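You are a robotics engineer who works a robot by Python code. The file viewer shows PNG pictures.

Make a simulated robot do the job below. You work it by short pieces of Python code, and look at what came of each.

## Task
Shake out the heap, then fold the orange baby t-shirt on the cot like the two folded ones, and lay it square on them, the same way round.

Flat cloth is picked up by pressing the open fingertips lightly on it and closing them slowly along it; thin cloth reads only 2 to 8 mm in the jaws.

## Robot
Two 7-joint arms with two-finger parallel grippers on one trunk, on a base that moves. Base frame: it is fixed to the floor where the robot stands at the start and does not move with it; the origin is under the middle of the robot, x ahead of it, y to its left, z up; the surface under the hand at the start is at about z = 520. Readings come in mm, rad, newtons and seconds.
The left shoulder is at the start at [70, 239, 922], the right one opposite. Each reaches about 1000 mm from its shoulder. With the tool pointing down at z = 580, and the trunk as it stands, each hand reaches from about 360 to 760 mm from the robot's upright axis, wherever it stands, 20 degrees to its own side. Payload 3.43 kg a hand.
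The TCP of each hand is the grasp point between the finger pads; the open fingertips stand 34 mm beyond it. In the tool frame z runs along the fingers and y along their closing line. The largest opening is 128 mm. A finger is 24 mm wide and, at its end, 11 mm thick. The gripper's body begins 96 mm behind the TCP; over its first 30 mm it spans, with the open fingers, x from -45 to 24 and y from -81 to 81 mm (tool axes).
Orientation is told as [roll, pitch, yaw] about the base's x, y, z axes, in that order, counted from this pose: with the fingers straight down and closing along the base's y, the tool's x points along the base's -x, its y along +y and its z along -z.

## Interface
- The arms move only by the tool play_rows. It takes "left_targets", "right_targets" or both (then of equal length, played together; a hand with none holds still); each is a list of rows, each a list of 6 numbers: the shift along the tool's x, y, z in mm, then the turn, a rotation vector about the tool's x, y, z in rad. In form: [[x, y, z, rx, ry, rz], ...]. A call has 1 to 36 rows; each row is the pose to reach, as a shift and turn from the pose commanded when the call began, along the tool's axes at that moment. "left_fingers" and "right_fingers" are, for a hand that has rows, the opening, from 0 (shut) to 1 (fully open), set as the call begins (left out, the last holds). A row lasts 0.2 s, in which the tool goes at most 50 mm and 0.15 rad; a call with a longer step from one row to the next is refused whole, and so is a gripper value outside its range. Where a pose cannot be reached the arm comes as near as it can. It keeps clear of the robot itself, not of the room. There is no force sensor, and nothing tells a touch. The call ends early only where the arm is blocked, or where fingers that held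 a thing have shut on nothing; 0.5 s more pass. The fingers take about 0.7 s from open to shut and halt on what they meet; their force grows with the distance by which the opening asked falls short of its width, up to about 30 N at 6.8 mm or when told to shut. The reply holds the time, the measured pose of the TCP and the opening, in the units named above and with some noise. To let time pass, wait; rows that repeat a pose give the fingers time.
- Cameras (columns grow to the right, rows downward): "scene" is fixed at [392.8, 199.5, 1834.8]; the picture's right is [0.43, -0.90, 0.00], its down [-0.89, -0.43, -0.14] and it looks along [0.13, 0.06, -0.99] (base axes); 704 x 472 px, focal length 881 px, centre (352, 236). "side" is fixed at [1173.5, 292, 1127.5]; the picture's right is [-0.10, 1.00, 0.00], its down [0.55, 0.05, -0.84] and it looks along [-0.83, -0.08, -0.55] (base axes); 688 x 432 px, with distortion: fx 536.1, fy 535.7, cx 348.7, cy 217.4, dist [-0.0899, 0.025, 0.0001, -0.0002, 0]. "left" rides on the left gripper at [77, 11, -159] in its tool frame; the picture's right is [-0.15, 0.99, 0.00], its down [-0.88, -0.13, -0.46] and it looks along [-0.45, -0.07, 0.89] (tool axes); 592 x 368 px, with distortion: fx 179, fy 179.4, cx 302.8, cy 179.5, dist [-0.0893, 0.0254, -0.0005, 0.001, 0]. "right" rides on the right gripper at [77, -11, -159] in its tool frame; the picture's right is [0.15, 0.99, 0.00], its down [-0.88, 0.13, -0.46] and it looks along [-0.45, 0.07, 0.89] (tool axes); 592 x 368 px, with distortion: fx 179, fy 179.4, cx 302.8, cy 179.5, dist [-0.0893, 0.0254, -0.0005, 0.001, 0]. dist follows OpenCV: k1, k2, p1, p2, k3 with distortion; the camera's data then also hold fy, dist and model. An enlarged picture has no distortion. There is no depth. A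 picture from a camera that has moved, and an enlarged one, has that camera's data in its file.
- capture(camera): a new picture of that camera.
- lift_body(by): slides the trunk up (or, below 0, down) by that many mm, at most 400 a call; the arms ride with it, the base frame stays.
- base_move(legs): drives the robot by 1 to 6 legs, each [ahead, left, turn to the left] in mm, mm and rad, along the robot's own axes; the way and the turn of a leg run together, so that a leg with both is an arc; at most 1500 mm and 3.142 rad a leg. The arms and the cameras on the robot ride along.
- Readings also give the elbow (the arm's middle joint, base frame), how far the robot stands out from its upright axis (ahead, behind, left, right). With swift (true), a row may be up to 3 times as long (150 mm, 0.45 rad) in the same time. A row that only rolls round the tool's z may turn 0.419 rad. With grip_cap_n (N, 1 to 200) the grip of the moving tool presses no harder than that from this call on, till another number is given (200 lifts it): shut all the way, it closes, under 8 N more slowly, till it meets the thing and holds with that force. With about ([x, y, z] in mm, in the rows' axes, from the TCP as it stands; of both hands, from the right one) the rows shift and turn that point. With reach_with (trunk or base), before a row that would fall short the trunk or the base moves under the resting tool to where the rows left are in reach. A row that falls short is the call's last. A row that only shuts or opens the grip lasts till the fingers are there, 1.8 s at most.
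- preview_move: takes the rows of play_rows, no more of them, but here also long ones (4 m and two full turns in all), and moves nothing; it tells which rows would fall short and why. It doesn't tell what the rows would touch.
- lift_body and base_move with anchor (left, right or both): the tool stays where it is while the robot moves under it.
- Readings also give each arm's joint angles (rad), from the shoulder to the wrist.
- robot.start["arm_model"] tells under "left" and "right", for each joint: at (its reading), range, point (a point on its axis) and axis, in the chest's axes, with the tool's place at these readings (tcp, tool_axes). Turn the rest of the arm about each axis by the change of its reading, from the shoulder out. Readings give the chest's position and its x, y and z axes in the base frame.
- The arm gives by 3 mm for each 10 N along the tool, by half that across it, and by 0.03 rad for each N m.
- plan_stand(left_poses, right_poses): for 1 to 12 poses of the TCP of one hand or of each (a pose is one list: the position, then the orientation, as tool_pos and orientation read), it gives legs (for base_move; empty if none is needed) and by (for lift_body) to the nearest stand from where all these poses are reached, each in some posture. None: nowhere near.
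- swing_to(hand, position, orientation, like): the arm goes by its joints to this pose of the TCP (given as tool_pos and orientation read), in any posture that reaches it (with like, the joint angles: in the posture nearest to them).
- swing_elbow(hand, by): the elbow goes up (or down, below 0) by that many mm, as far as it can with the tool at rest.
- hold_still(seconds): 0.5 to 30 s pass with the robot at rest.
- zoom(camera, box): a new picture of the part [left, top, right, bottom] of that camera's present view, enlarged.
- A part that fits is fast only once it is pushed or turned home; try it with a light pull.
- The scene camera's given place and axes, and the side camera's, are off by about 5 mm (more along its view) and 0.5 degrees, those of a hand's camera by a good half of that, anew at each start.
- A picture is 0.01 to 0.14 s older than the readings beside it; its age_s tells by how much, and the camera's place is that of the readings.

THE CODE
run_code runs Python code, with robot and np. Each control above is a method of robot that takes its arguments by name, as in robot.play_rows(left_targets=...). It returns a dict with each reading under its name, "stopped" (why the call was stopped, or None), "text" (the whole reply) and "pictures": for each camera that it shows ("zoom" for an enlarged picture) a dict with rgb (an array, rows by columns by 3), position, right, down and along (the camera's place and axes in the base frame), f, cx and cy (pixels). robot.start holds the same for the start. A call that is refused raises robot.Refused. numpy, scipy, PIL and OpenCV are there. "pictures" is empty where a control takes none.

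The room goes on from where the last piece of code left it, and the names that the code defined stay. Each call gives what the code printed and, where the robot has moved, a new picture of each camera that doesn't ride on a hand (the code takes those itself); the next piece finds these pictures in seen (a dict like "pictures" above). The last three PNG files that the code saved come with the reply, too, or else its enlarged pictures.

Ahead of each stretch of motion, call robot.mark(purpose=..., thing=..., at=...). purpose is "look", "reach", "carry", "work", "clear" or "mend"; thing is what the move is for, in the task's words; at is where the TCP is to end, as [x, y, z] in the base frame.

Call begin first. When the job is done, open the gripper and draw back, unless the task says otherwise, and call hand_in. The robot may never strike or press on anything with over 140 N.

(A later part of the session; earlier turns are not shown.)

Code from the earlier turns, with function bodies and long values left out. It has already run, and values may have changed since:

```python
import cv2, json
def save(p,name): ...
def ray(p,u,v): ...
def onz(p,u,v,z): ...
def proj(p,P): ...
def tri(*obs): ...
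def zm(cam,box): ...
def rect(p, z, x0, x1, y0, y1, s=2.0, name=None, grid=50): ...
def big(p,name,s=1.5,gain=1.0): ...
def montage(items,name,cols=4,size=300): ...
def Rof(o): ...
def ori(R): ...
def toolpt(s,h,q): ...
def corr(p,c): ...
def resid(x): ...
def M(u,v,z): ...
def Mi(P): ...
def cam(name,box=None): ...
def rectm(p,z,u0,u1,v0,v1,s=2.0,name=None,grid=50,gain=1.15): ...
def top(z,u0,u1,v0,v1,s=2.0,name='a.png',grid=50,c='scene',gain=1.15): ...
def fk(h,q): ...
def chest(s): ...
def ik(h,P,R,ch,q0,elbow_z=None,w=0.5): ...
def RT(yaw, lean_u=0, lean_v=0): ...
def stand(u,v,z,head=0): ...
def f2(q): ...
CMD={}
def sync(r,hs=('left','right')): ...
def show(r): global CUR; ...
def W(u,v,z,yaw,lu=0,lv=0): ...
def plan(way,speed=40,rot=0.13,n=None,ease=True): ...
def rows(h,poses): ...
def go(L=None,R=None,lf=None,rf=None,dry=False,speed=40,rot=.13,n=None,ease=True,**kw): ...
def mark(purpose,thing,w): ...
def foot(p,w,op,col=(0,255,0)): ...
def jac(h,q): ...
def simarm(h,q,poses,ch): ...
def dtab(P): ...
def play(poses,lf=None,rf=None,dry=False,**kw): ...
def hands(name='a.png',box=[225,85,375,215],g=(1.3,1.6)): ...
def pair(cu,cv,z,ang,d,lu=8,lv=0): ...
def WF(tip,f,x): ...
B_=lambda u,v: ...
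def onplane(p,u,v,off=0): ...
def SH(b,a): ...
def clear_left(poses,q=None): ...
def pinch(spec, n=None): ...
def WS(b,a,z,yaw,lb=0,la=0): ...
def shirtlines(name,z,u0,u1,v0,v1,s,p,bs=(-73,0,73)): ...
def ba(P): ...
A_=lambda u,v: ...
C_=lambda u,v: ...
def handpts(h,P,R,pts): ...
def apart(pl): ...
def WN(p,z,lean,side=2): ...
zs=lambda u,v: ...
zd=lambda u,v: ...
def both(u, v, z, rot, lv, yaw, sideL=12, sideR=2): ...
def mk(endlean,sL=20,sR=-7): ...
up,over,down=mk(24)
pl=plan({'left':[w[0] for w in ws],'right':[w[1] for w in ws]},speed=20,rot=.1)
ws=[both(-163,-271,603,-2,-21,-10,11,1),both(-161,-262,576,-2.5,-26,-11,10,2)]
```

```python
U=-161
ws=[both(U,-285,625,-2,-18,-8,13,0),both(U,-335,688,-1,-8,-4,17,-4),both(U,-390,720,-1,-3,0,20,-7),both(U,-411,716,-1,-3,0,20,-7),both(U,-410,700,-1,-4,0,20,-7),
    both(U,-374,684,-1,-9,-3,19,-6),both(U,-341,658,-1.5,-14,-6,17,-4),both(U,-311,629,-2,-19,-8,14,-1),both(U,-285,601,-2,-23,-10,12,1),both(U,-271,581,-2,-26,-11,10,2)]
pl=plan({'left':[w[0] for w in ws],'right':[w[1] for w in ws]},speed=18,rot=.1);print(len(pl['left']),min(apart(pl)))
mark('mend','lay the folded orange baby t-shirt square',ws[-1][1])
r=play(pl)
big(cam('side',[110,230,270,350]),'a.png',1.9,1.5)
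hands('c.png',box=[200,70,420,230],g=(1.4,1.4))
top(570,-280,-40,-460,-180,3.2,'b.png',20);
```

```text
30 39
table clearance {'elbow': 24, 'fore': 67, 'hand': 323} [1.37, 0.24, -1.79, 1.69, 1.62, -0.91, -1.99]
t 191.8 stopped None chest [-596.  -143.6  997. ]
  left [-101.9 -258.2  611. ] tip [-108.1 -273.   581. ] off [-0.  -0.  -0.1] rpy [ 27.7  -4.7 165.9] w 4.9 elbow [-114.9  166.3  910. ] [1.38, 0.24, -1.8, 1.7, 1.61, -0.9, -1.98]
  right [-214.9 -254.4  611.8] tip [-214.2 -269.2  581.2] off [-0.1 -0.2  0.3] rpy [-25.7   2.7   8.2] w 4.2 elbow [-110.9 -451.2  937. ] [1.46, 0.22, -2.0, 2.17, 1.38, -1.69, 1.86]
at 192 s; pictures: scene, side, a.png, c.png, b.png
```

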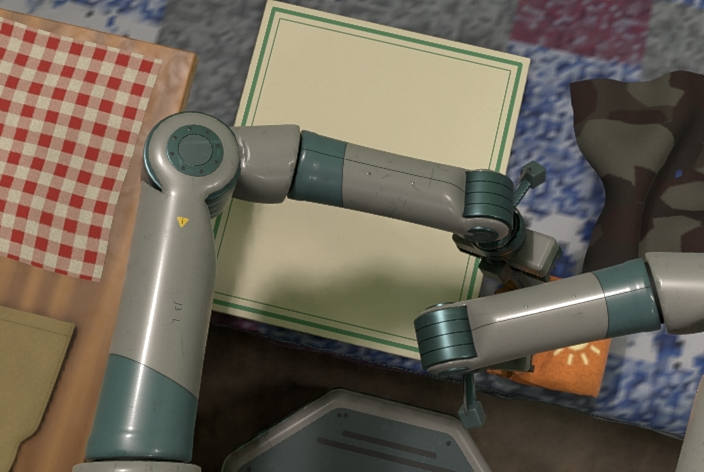

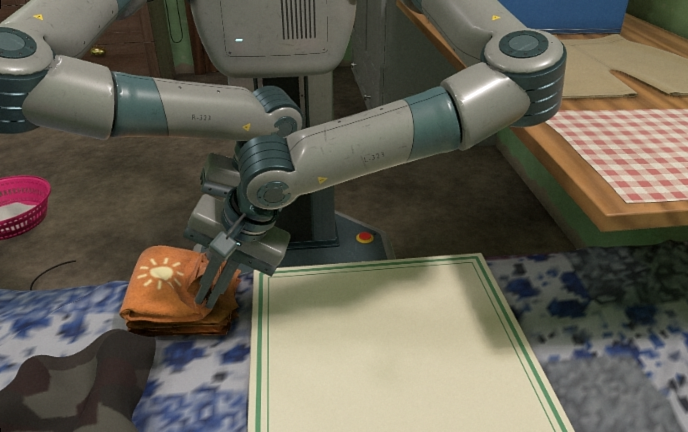

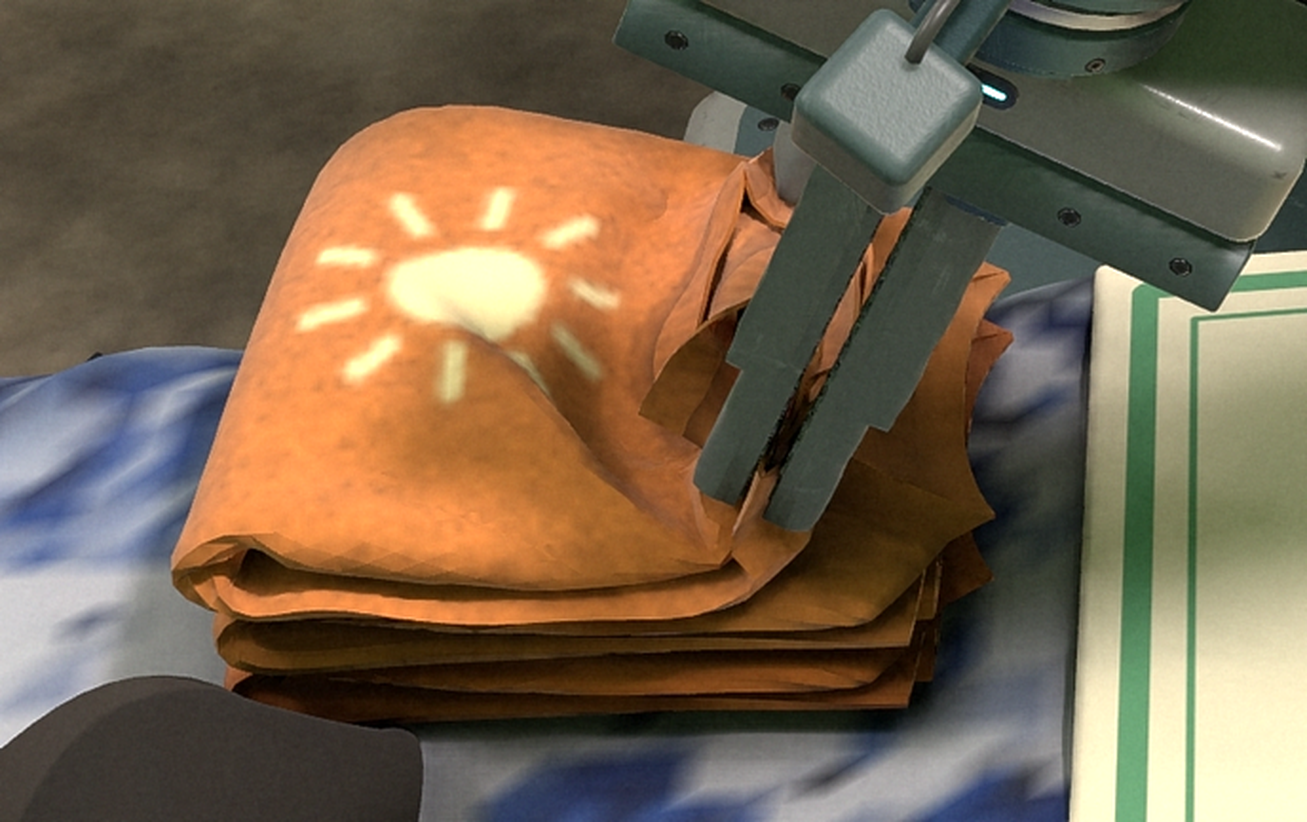

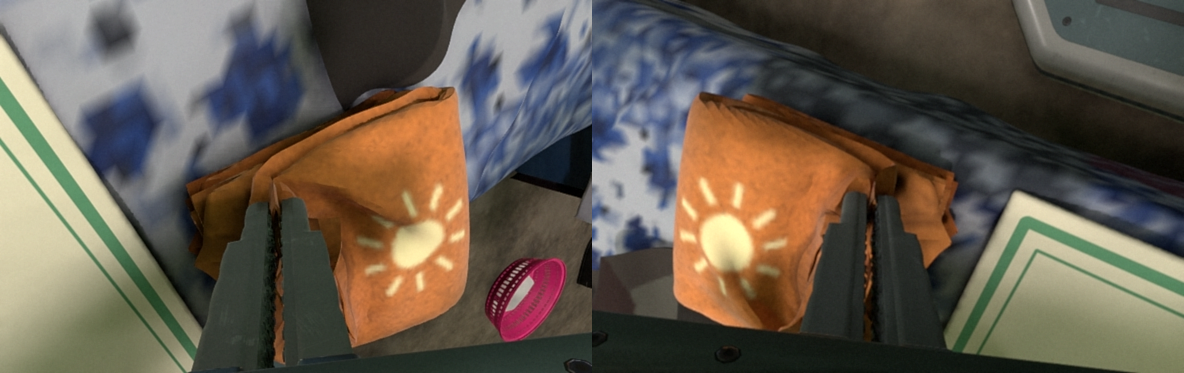

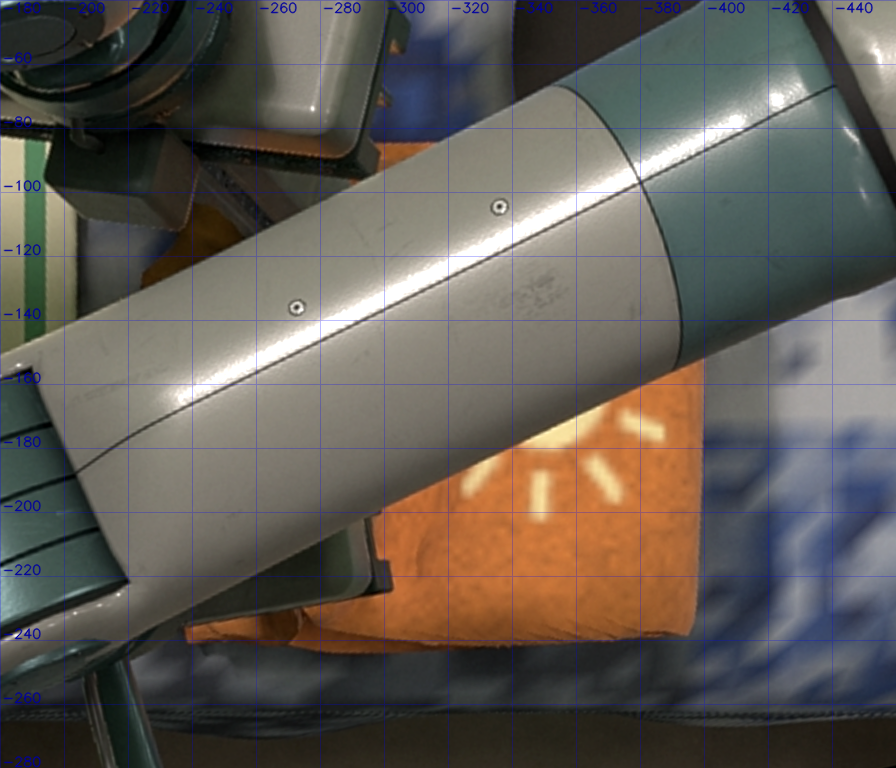

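```python
w=both(-162.5,-260,574,-.5,-27,-11,10,2)
mark('carry','folded orange baby t-shirt',w[1])
r=go(L=[w[0]],R=[w[1]],n=4)
big(cam('side',[110,230,270,350]),'b.png',1.5,1.5)
ws=[both(-162.5,-256,580,-.5,-27,-11,10,2),both(-162.5,-236,622,-.5,-22,-9,10,2),both(-160,-205,690,-.5,-10,-4,10,2)]
pl=plan({'left':[w[0] for w in ws],'right':[w[1] for w in ws]},speed=25,rot=.1);pl={h:[CMD[h]]*2+p for h,p in pl.items()};print(min(apart(pl)))
mark('clear','folded orange baby t-shirt',ws[-1][1])
r=play(pl,lf=32,rf=32)
big(cam('side',[110,230,270,350]),'a.png',1.9,1.5)
hands('c.png',box=[230,90,430,240],g=(1.4,1.4))
```

```text
table clearance {'elbow': 18, 'fore': 61, 'hand': 314} [1.36, 0.28, -1.81, 1.72, 1.59, -0.87, -1.97]
t 193.1 stopped None chest [-596.2 -143.3  997. ]
  left [-103.3 -245.5  604.9] tip [-109.2 -260.9  575.2] off [ 0.4 -0.3  1.1] rpy [ 28.7  -4.4 167.2] w 4.9 elbow [-119.5  182.6  904. ] [1.36, 0.28, -1.8, 1.73, 1.58, -0.87, -1.96]
  right [-217.  -244.3  605. ] tip [-216.1 -259.7  574.7] off [-0.3 -0.2  0.7] rpy [-26.8   3.2   9.6] w 4.2 elbow [-109.3 -434.2  930. ] [1.44, 0.18, -2.01, 2.14, 1.38, -1.7, 1.84]
39
table clearance {'elbow': 17, 'fore': 60, 'hand': 300} [1.64, 0.25, -1.78, 1.79, 1.79, -1.2, -1.75]
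t 200.8 stopped None chest [-595.9 -143.6  999.7]
  left [-101.2 -200.   722.8] tip [-107.1 -205.9  689.9] off [-0.1 -0.4 -0.2] rpy [ 11.   -9.2 174.4] w 31.9 elbow [-106.9  169.8 1021. ] [1.64, 0.25, -1.78, 1.8, 1.78, -1.2, -1.74]
  right [-214.8 -198.6  723.1] tip [-213.8 -204.5  689.6] off [-0.5  0.  -0.4] rpy [-10.   -1.1   3.5] w 32.3 elbow [-110.4 -472.8 1003. ] [1.59, 0.28, -1.73, 2.3, 1.52, -1.62, 1.96]
at 201 s; pictures: scene, side, b.png, a.png, c.png
```

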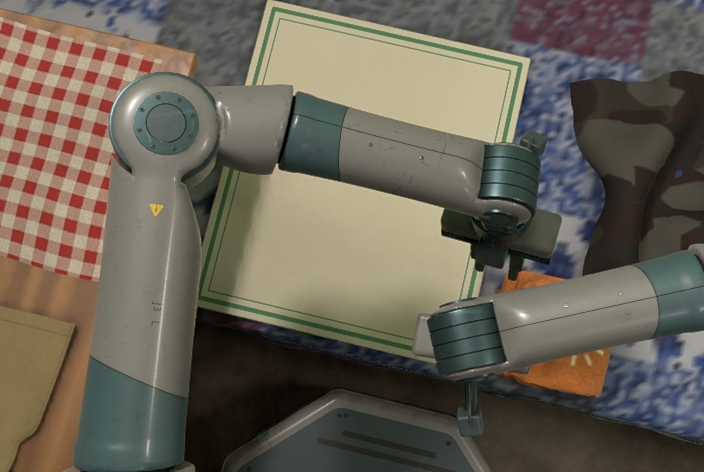

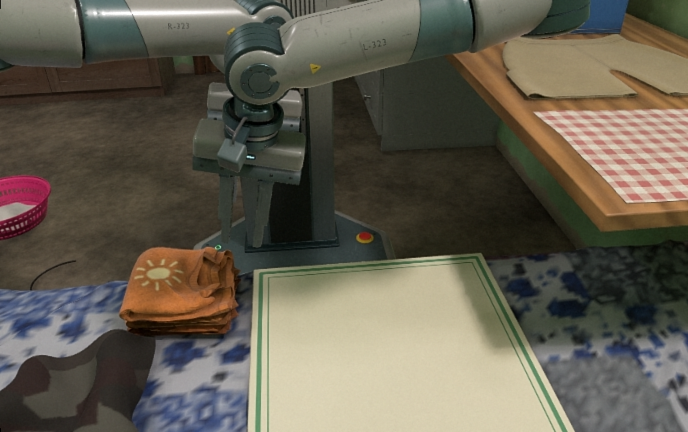

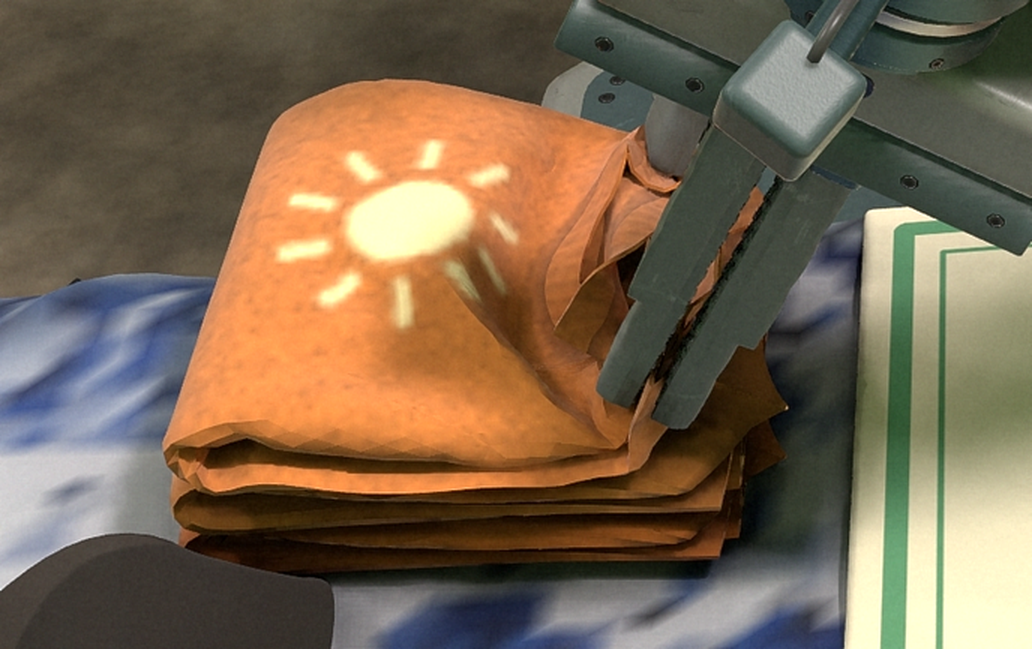

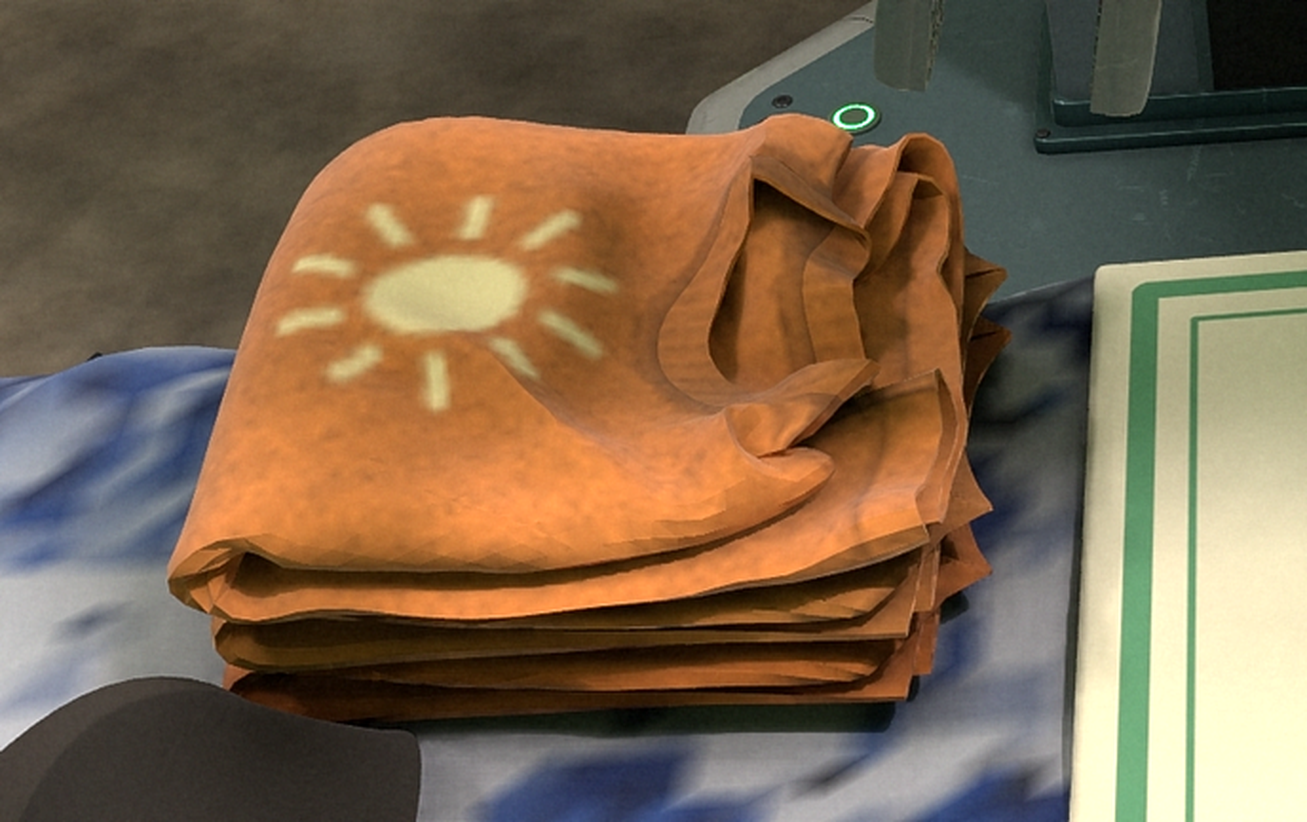

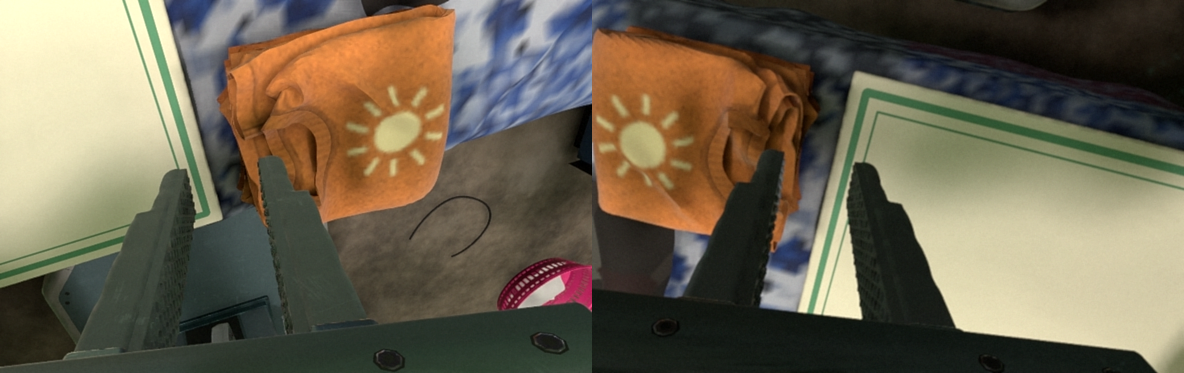

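```python
zl=cam('left',[290,100,390,180]);zr=cam('right',[250,105,350,185]);zb=cam('side',[175,240,250,335])
big(zl,'a.png',2,1.5);big(zr,'b.png',2,1.5);big(zb,'c.png',2,1.7)
```

```text
at 201 s; pictures: a.png, b.png, c.png
```

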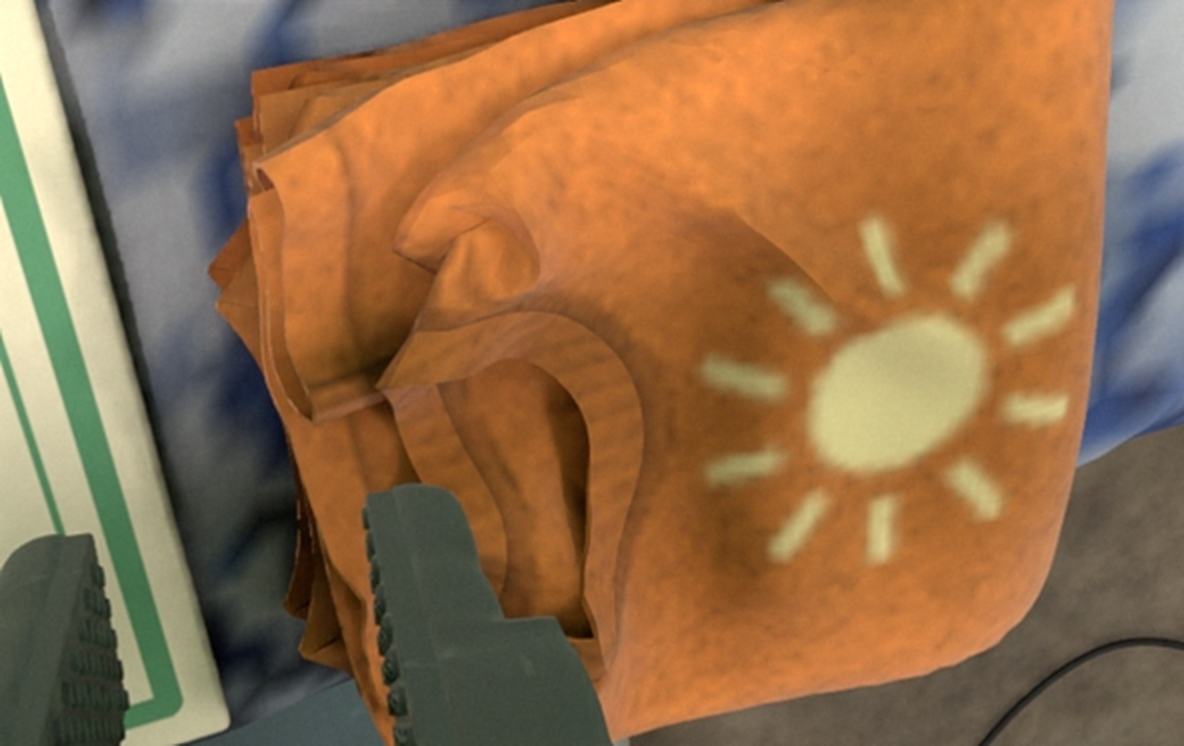

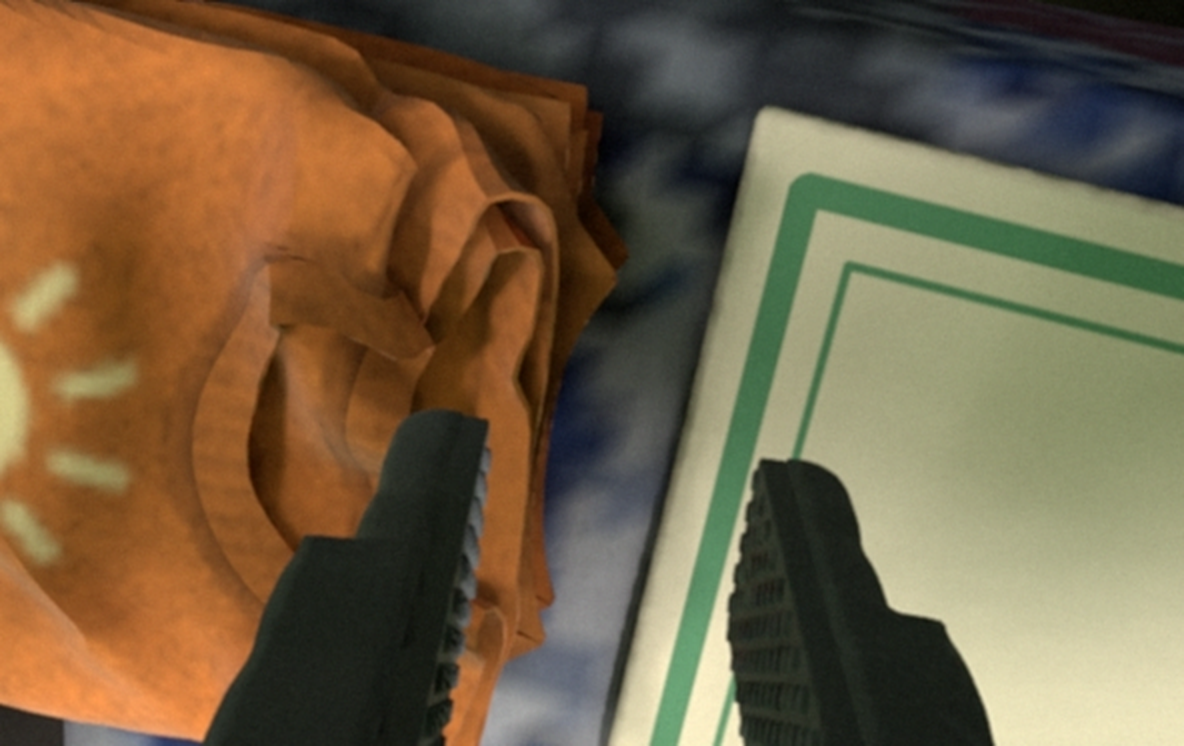

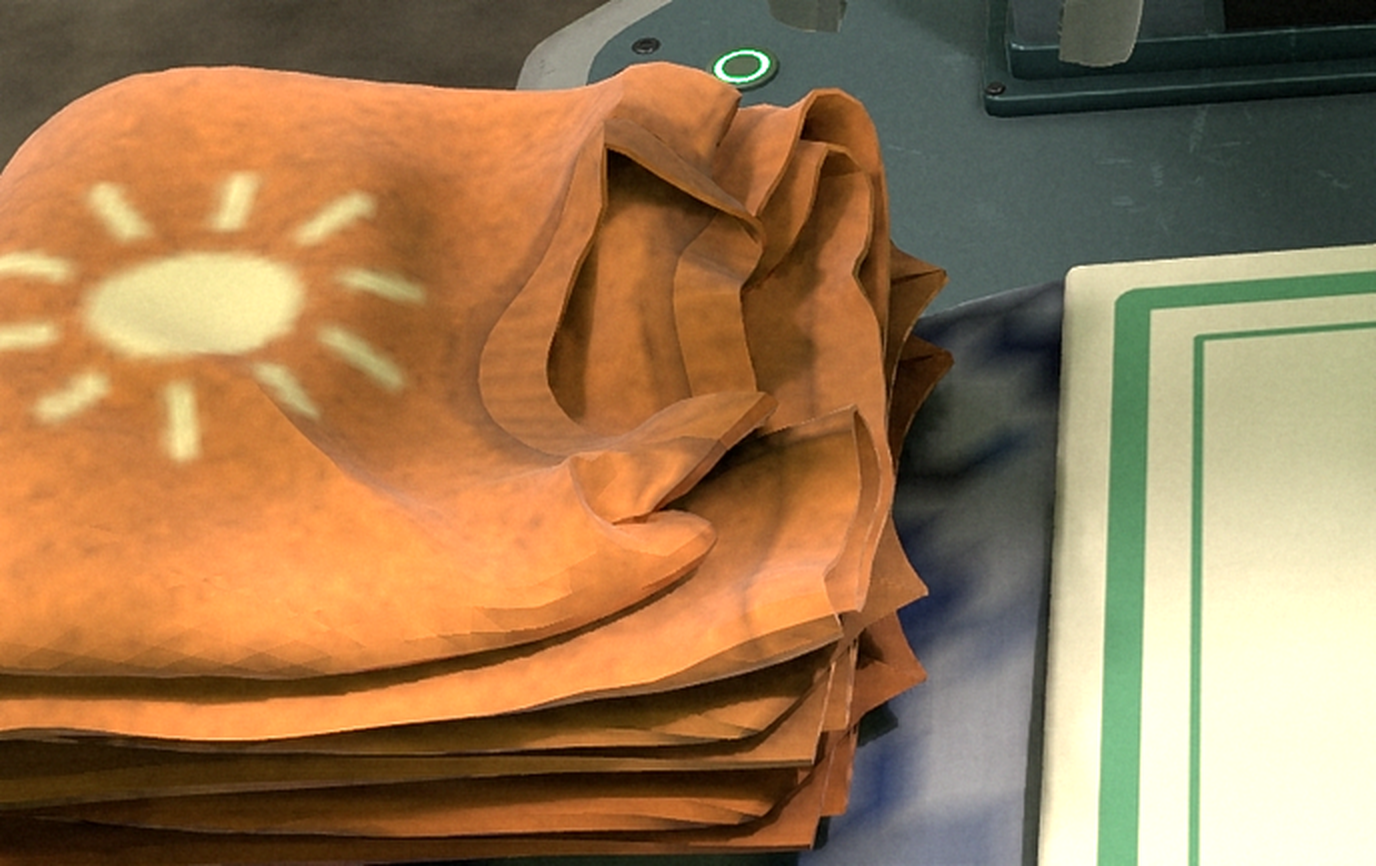

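```python
pts={'farneck':[(zl,380,385),(zb,773,402)],'farsh':[(zl,397,248),(zb,715,540)],'nearneck':[(zr,432,350),(zb,760,225)],'nearsh':[(zr,415,170),(zb,740,97)],'farhem':[(zl,260,168),(zb,840,622)],'nearhem':[(zr,500,200),(zb,830,92)],'collar':[(zl,588,430),(zr,250,440),(zb,548,365)],'sun':[(zl,897,392),(zb,195,303)]}
for k,o in pts.items():
    P,e=tri(*[(p,u/2,v/2) for p,u,v in o]);print(k,np.round(Mi(P),1),e)
big(zl,'a.png',2,1.3);big(zr,'b.png',2,1.6);big(zb,'c.png',2,1.1)
```

```text
farneck [-132.9 -249.4  589.4] [0.3, 0.3]
farsh [-112.8 -259.3  577.2] [0.1, 0.1]
nearneck [-196.  -258.1  578.9] [0.2, 0.2]
nearsh [-229.5 -264.5  583.7] [0.3, 0.3]
farhem [ -91.7 -237.2  575.7] [0.0, 0.0]
nearhem [-228.2 -247.9  584.4] [0.5, 0.5]
collar [-165.4 -294.   573.6] [1.3, 0.5, 1.1]
sun [-162.5 -349.7  597. ] [0.5, 0.5]
at 201 s; pictures: a.png, b.png, c.png
```

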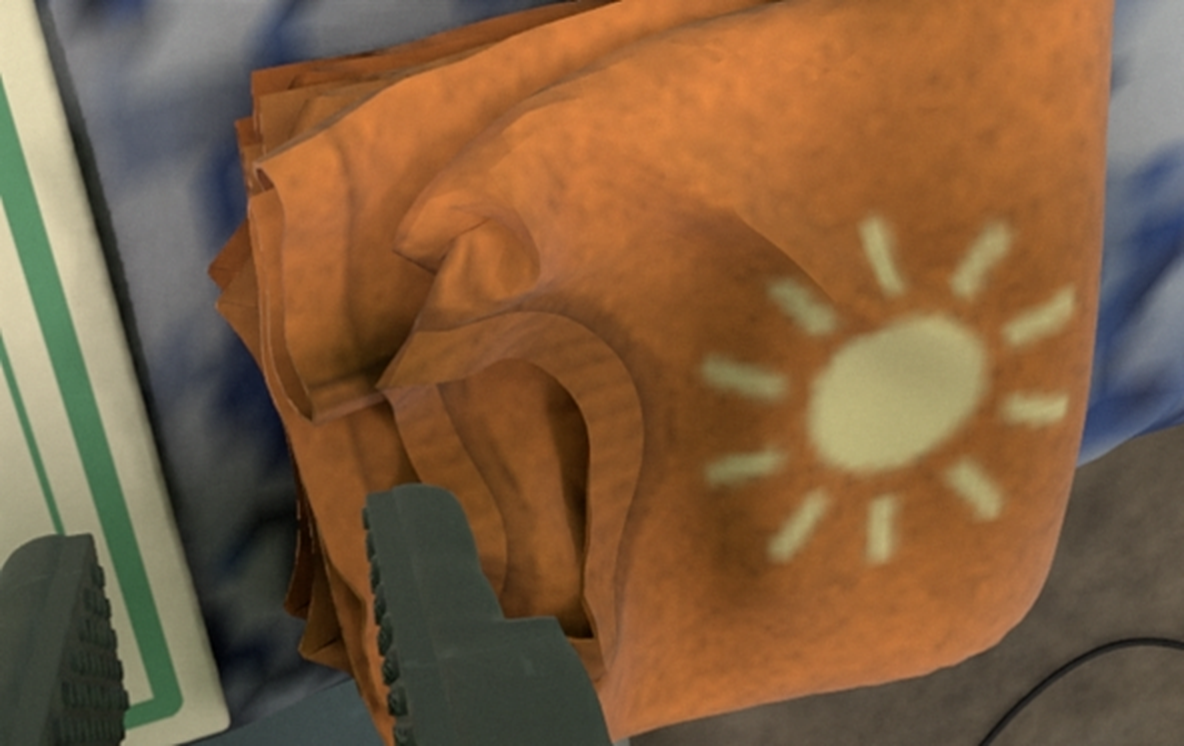

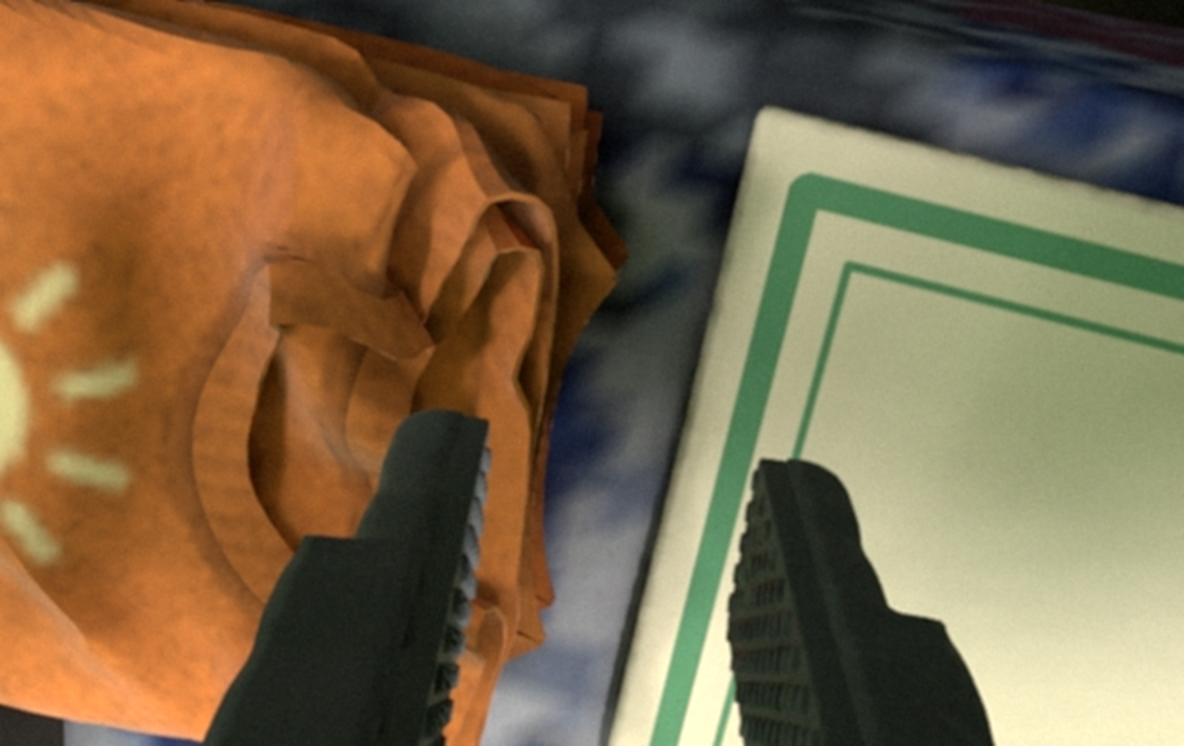

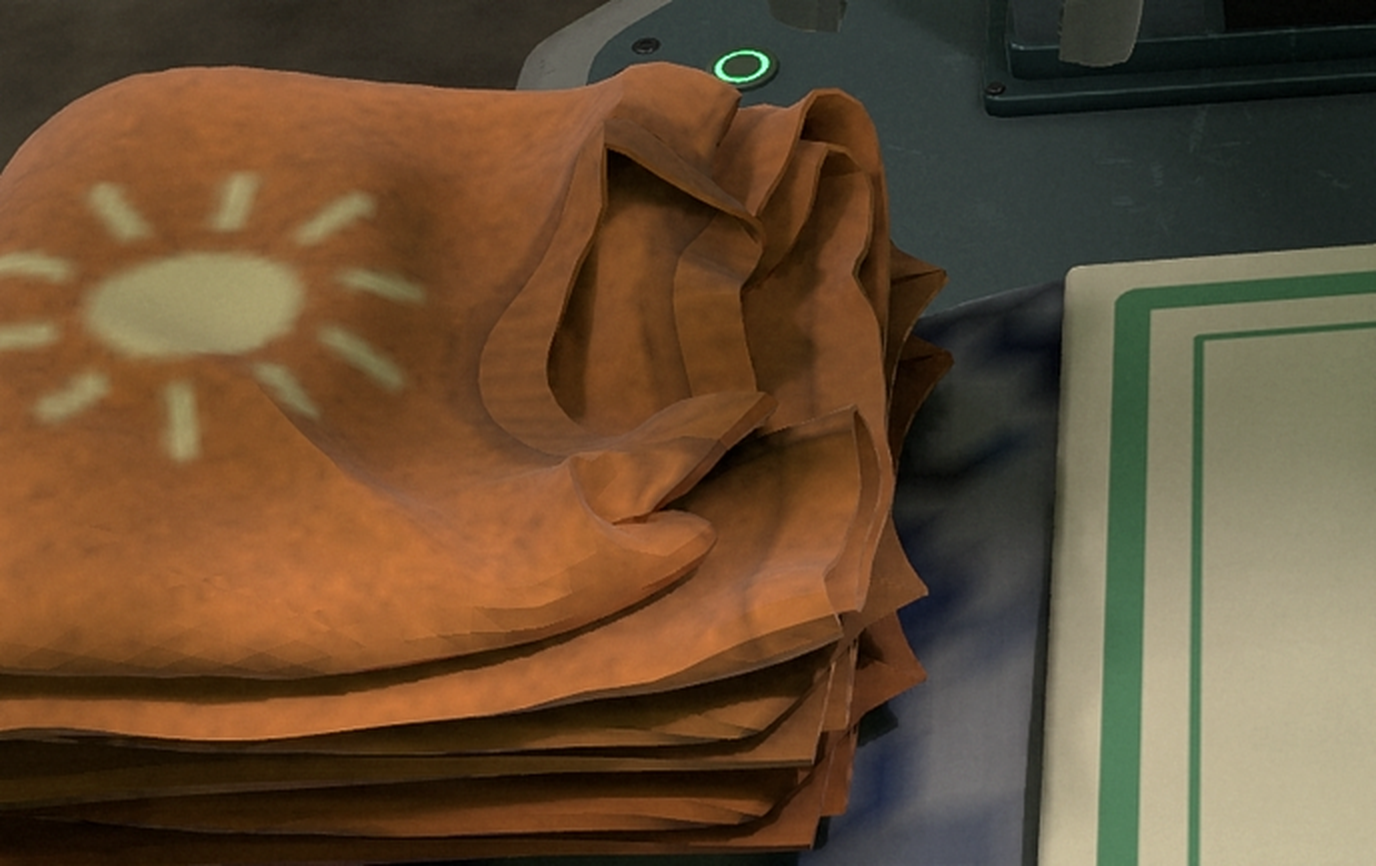

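```python
pl=cam('left');pr=cam('right')
big(pl,'a.png',2,1.3);big(pr,'b.png',2,1.6)
ps=cam('side');big(ps,'c.png',2,1.1)
print(Mi(pl['position']),Mi(pr['position']),Mi(ps['position']))
```

```text
[   1.8 -191.   867.5] [-295.5 -186.8  880.2] [ 514.1 -128.4 1126.5]
at 201 s; pictures: a.png, b.png, c.png
```

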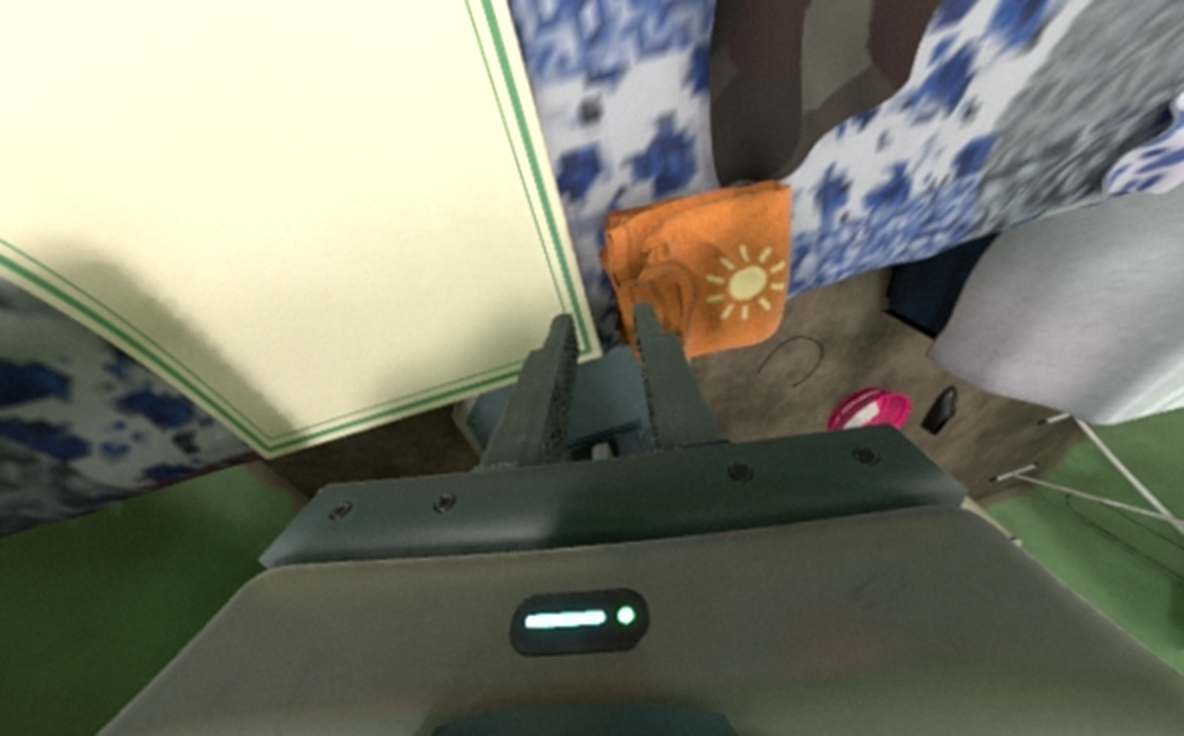

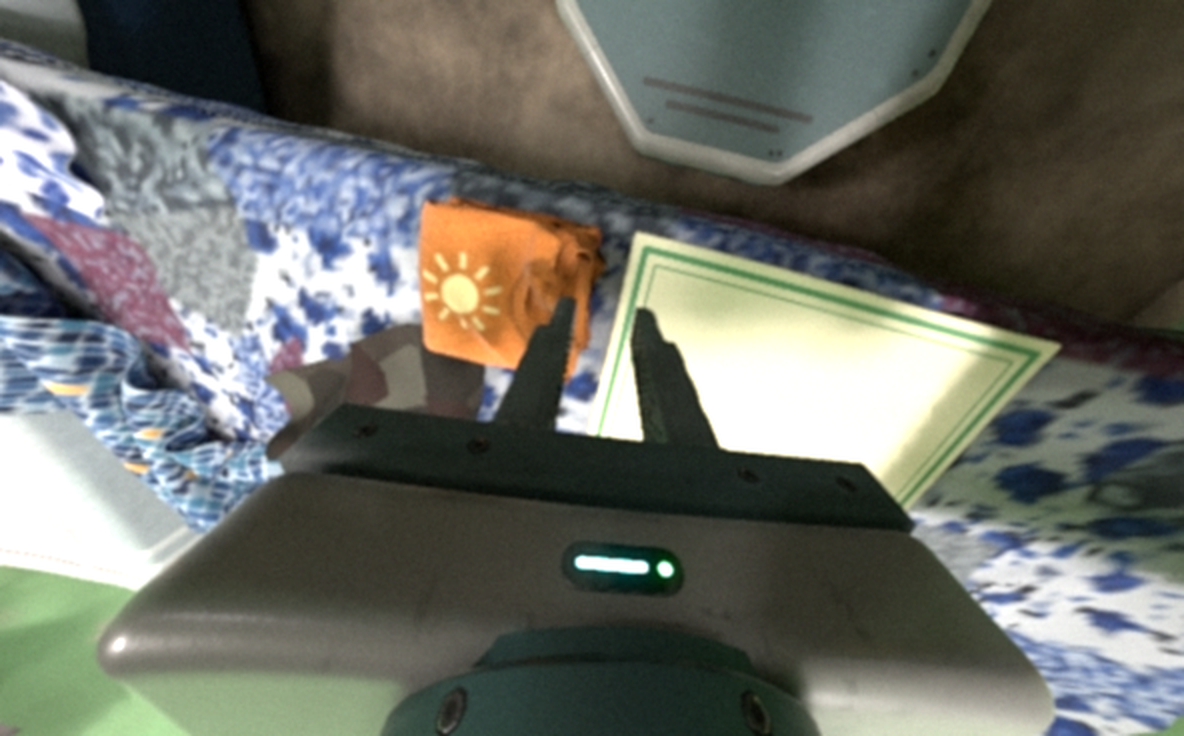

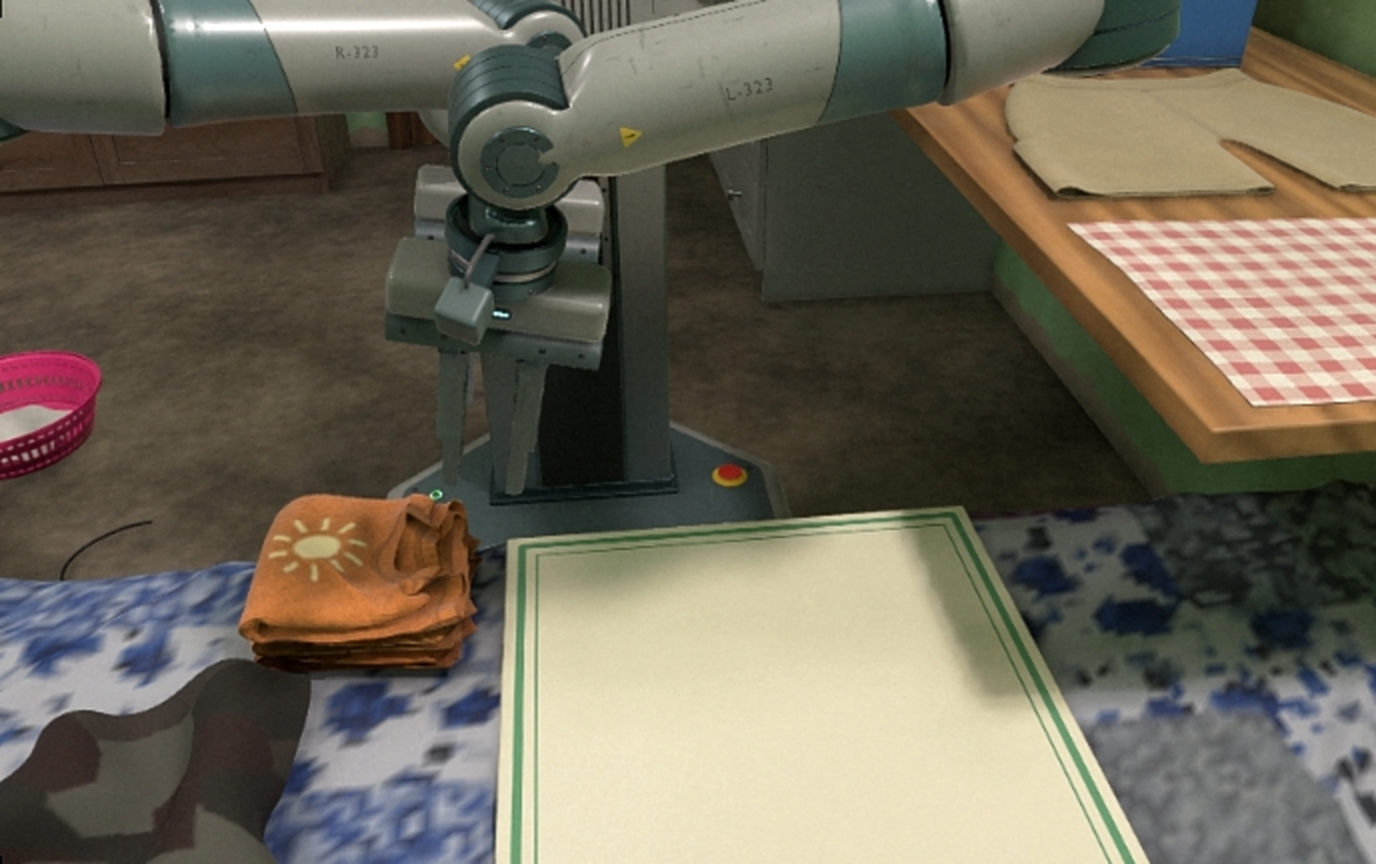

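```python
def avg(name,box,n=4):
    ps=[cam(name,box) for _ in range(n)];p=dict(ps[0]);p['rgb']=np.mean([q['rgb'].astype(np.float32) for q in ps],0).astype(np.uint8);return p
def boxfor(name,u0=-255,u1=-75,v0=-420,v1=-215,z0=545,z1=605):
    s=cam(name);q=proj(s,[M(u,v,z) for u in(u0,u1) for v in(v0,v1) for z in (z0,z1)])
    H,Wd=s['rgb'].shape[:2]
    return [int(max(0,q[:,0].min())),int(max(0,q[:,1].min())),int(min(Wd,q[:,0].max())),int(min(H,q[:,1].max()))]
AL=avg('left',boxfor('left'));AR=avg('right',boxfor('right'));AS=avg('side',boxfor('side'))
def sweep(pa,pb,zs,u0=-255,u1=-75,v0=-420,v1=-215,s=2.0,win=25):
    out=[]
    for z in zs:
        ims=[]
        for p in(pa,pb):
            im=rectm(p,z,u0,u1,v0,v1,s,None,0,1.0).astype(np.float32)
            g=np.log(im.sum(2)+30);g=cv2.GaussianBlur(g,(0,0),1.0)-cv2.GaussianBlur(g,(0,0),6);g=np.tanh(g/.03);ims.append(g)
        a,b=ims;f=lambda x:cv2.GaussianBlur(x,(0,0),win/2.5)
        out.append(f(a*b)/np.sqrt(f(a*a)*f(b*b)+1e-6))
    return np.array(out)
zs=np.arange(550,615,1.0)
C1=sweep(AL,AR,zs);C2=sweep(AL,AS,zs)
for C,nm in((C1,'LR'),(C2,'LS')):
    Z=zs[C.argmax(0)];Q=C.max(0);print(nm)
    print('     ',' '.join('%7d'%v for v in range(-235,-411,-15)))
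    for u in range(-95,-246,-15):
        print('%5d'%u,' '.join('%3d(%2d)'%(Z[int((-75-u)*2),int((-215-v)*2)],Q[int((-75-u)*2),int((-215-v)*2)]*100) for v in range(-235,-411,-15)))
big(AL,'a.png',2,1.3);big(AR,'b.png',2,1.6);big(AS,'c.png',2,1.2)
```

```text
LR
         -235    -250    -265    -280    -295    -310    -325    -340    -355    -370    -385    -400
  -95 564(22) 590( 9) 604(24) 560(15) 604(21) 574(60) 577(43) 579(65) 580(56) 582(60) 584(66) 602(40)
 -110 575(17) 603(19) 581(33) 562( 8) 602(36) 585(46) 568(27) 583(68) 587(47) 572(30) 612(30) 565(25)
 -125 595(25) 561(29) 596(23) 562(18) 578(58) 579(56) 590(82) 578(28) 586(60) 591(43) 578(26) 572(16)
 -140 576(41) 565(35) 573(21) 559(38) 577(66) 578(81) 589(66) 592(56) 590(55) 593(77) 575(33) 579(29)
 -155 578(56) 550(16) 571(10) 573(66) 575(87) 578(73) 587(51) 592(89) 593(82) 593(81) 594(64) 613(53)
 -170 578(62) 560(11) 583(48) 587(74) 575(87) 603(75) 588(68) 590(94) 591(84) 595(72) 594(76) 574(45)
 -185 571(48) 571(12) 611(19) 587(75) 575(84) 576(73) 590(68) 590(87) 590(87) 592(87) 594(53) 566(32)
 -200 568( 0) 578(24) 590(28) 601(48) 558(31) 577(70) 590(76) 591(82) 591(79) 593(70) 571(29) 589(35)
 -215 565(34) 602(14) 605(17) 608(36) 591(46) 579(72) 587(30) 592(63) 593(63) 595(45) 596(59) 607(25)
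 -230 569(30) 596( 7) 595(29) 560(13) 581(39) 581(74) 588(37) 588(32) 594(45) 594(36) 587(44) 597(35)
 -245 551( 8) 597(15) 581(24) 557(27) 594(26) 612(53) 581(58) 584(52) 589(45) 591(46) 585(26) 610(43)
LS
         -235    -250    -265    -280    -295    -310    -325    -340    -355    -370    -385    -400
  -95 582(43) 579(72) 580(65) 577(60) 576(64) 587(62) 575(68) 577(75) 577(60) 577(56) 591(56) 613(54)
 -110 579(51) 579(71) 588(60) 593(67) 585(71) 591(60) 590(62) 590(65) 594(70) 595(71) 553(35) 581(29)
 -125 576(38) 574(55) 589(63) 556(39) 583(61) 606(47) 596(71) 592(73) 594(77) 597(79) 610(35) 610(22)
 -140 598(47) 560(21) 589(24) 614(39) 580(74) 614(79) 595(65) 597(86) 597(86) 597(79) 598(55) 608(65)
 -155 555(59) 566(34) 570(28) 595(64) 578(85) 582(67) 592(78) 596(90) 598(93) 598(85) 598(73) 601(39)
 -170 564(60) 558(44) 558(33) 573(92) 578(91) 581(78) 591(77) 593(97) 594(87) 598(81) 598(83) 594(52)
 -185 551(69) 550(23) 585(18) 583(81) 580(91) 580(75) 592(87) 592(95) 592(94) 598(90) 597(70) 591(40)
 -200 556(33) 614(10) 574(30) 596(66) 582(87) 579(85) 591(85) 593(91) 593(89) 597(87) 596(81) 594(58)
 -215 605(16) 603( 1) 578(30) 555(39) 550(59) 580(84) 589(56) 593(75) 594(75) 596(64) 594(75) 592(69)
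 -230 551(36) 580( 8) 551(20) 554(25) 581(68) 581(85) 586(44) 589(56) 593(51) 593(55) 589(56) 585(63)
 -245 583(23) 570( 7) 585(24) 608(26) 566(56) 579(55) 583(58) 587(75) 590(79) 591(70) 587(74) 577(61)
at 201 s; pictures: a.png, b.png, c.png
```

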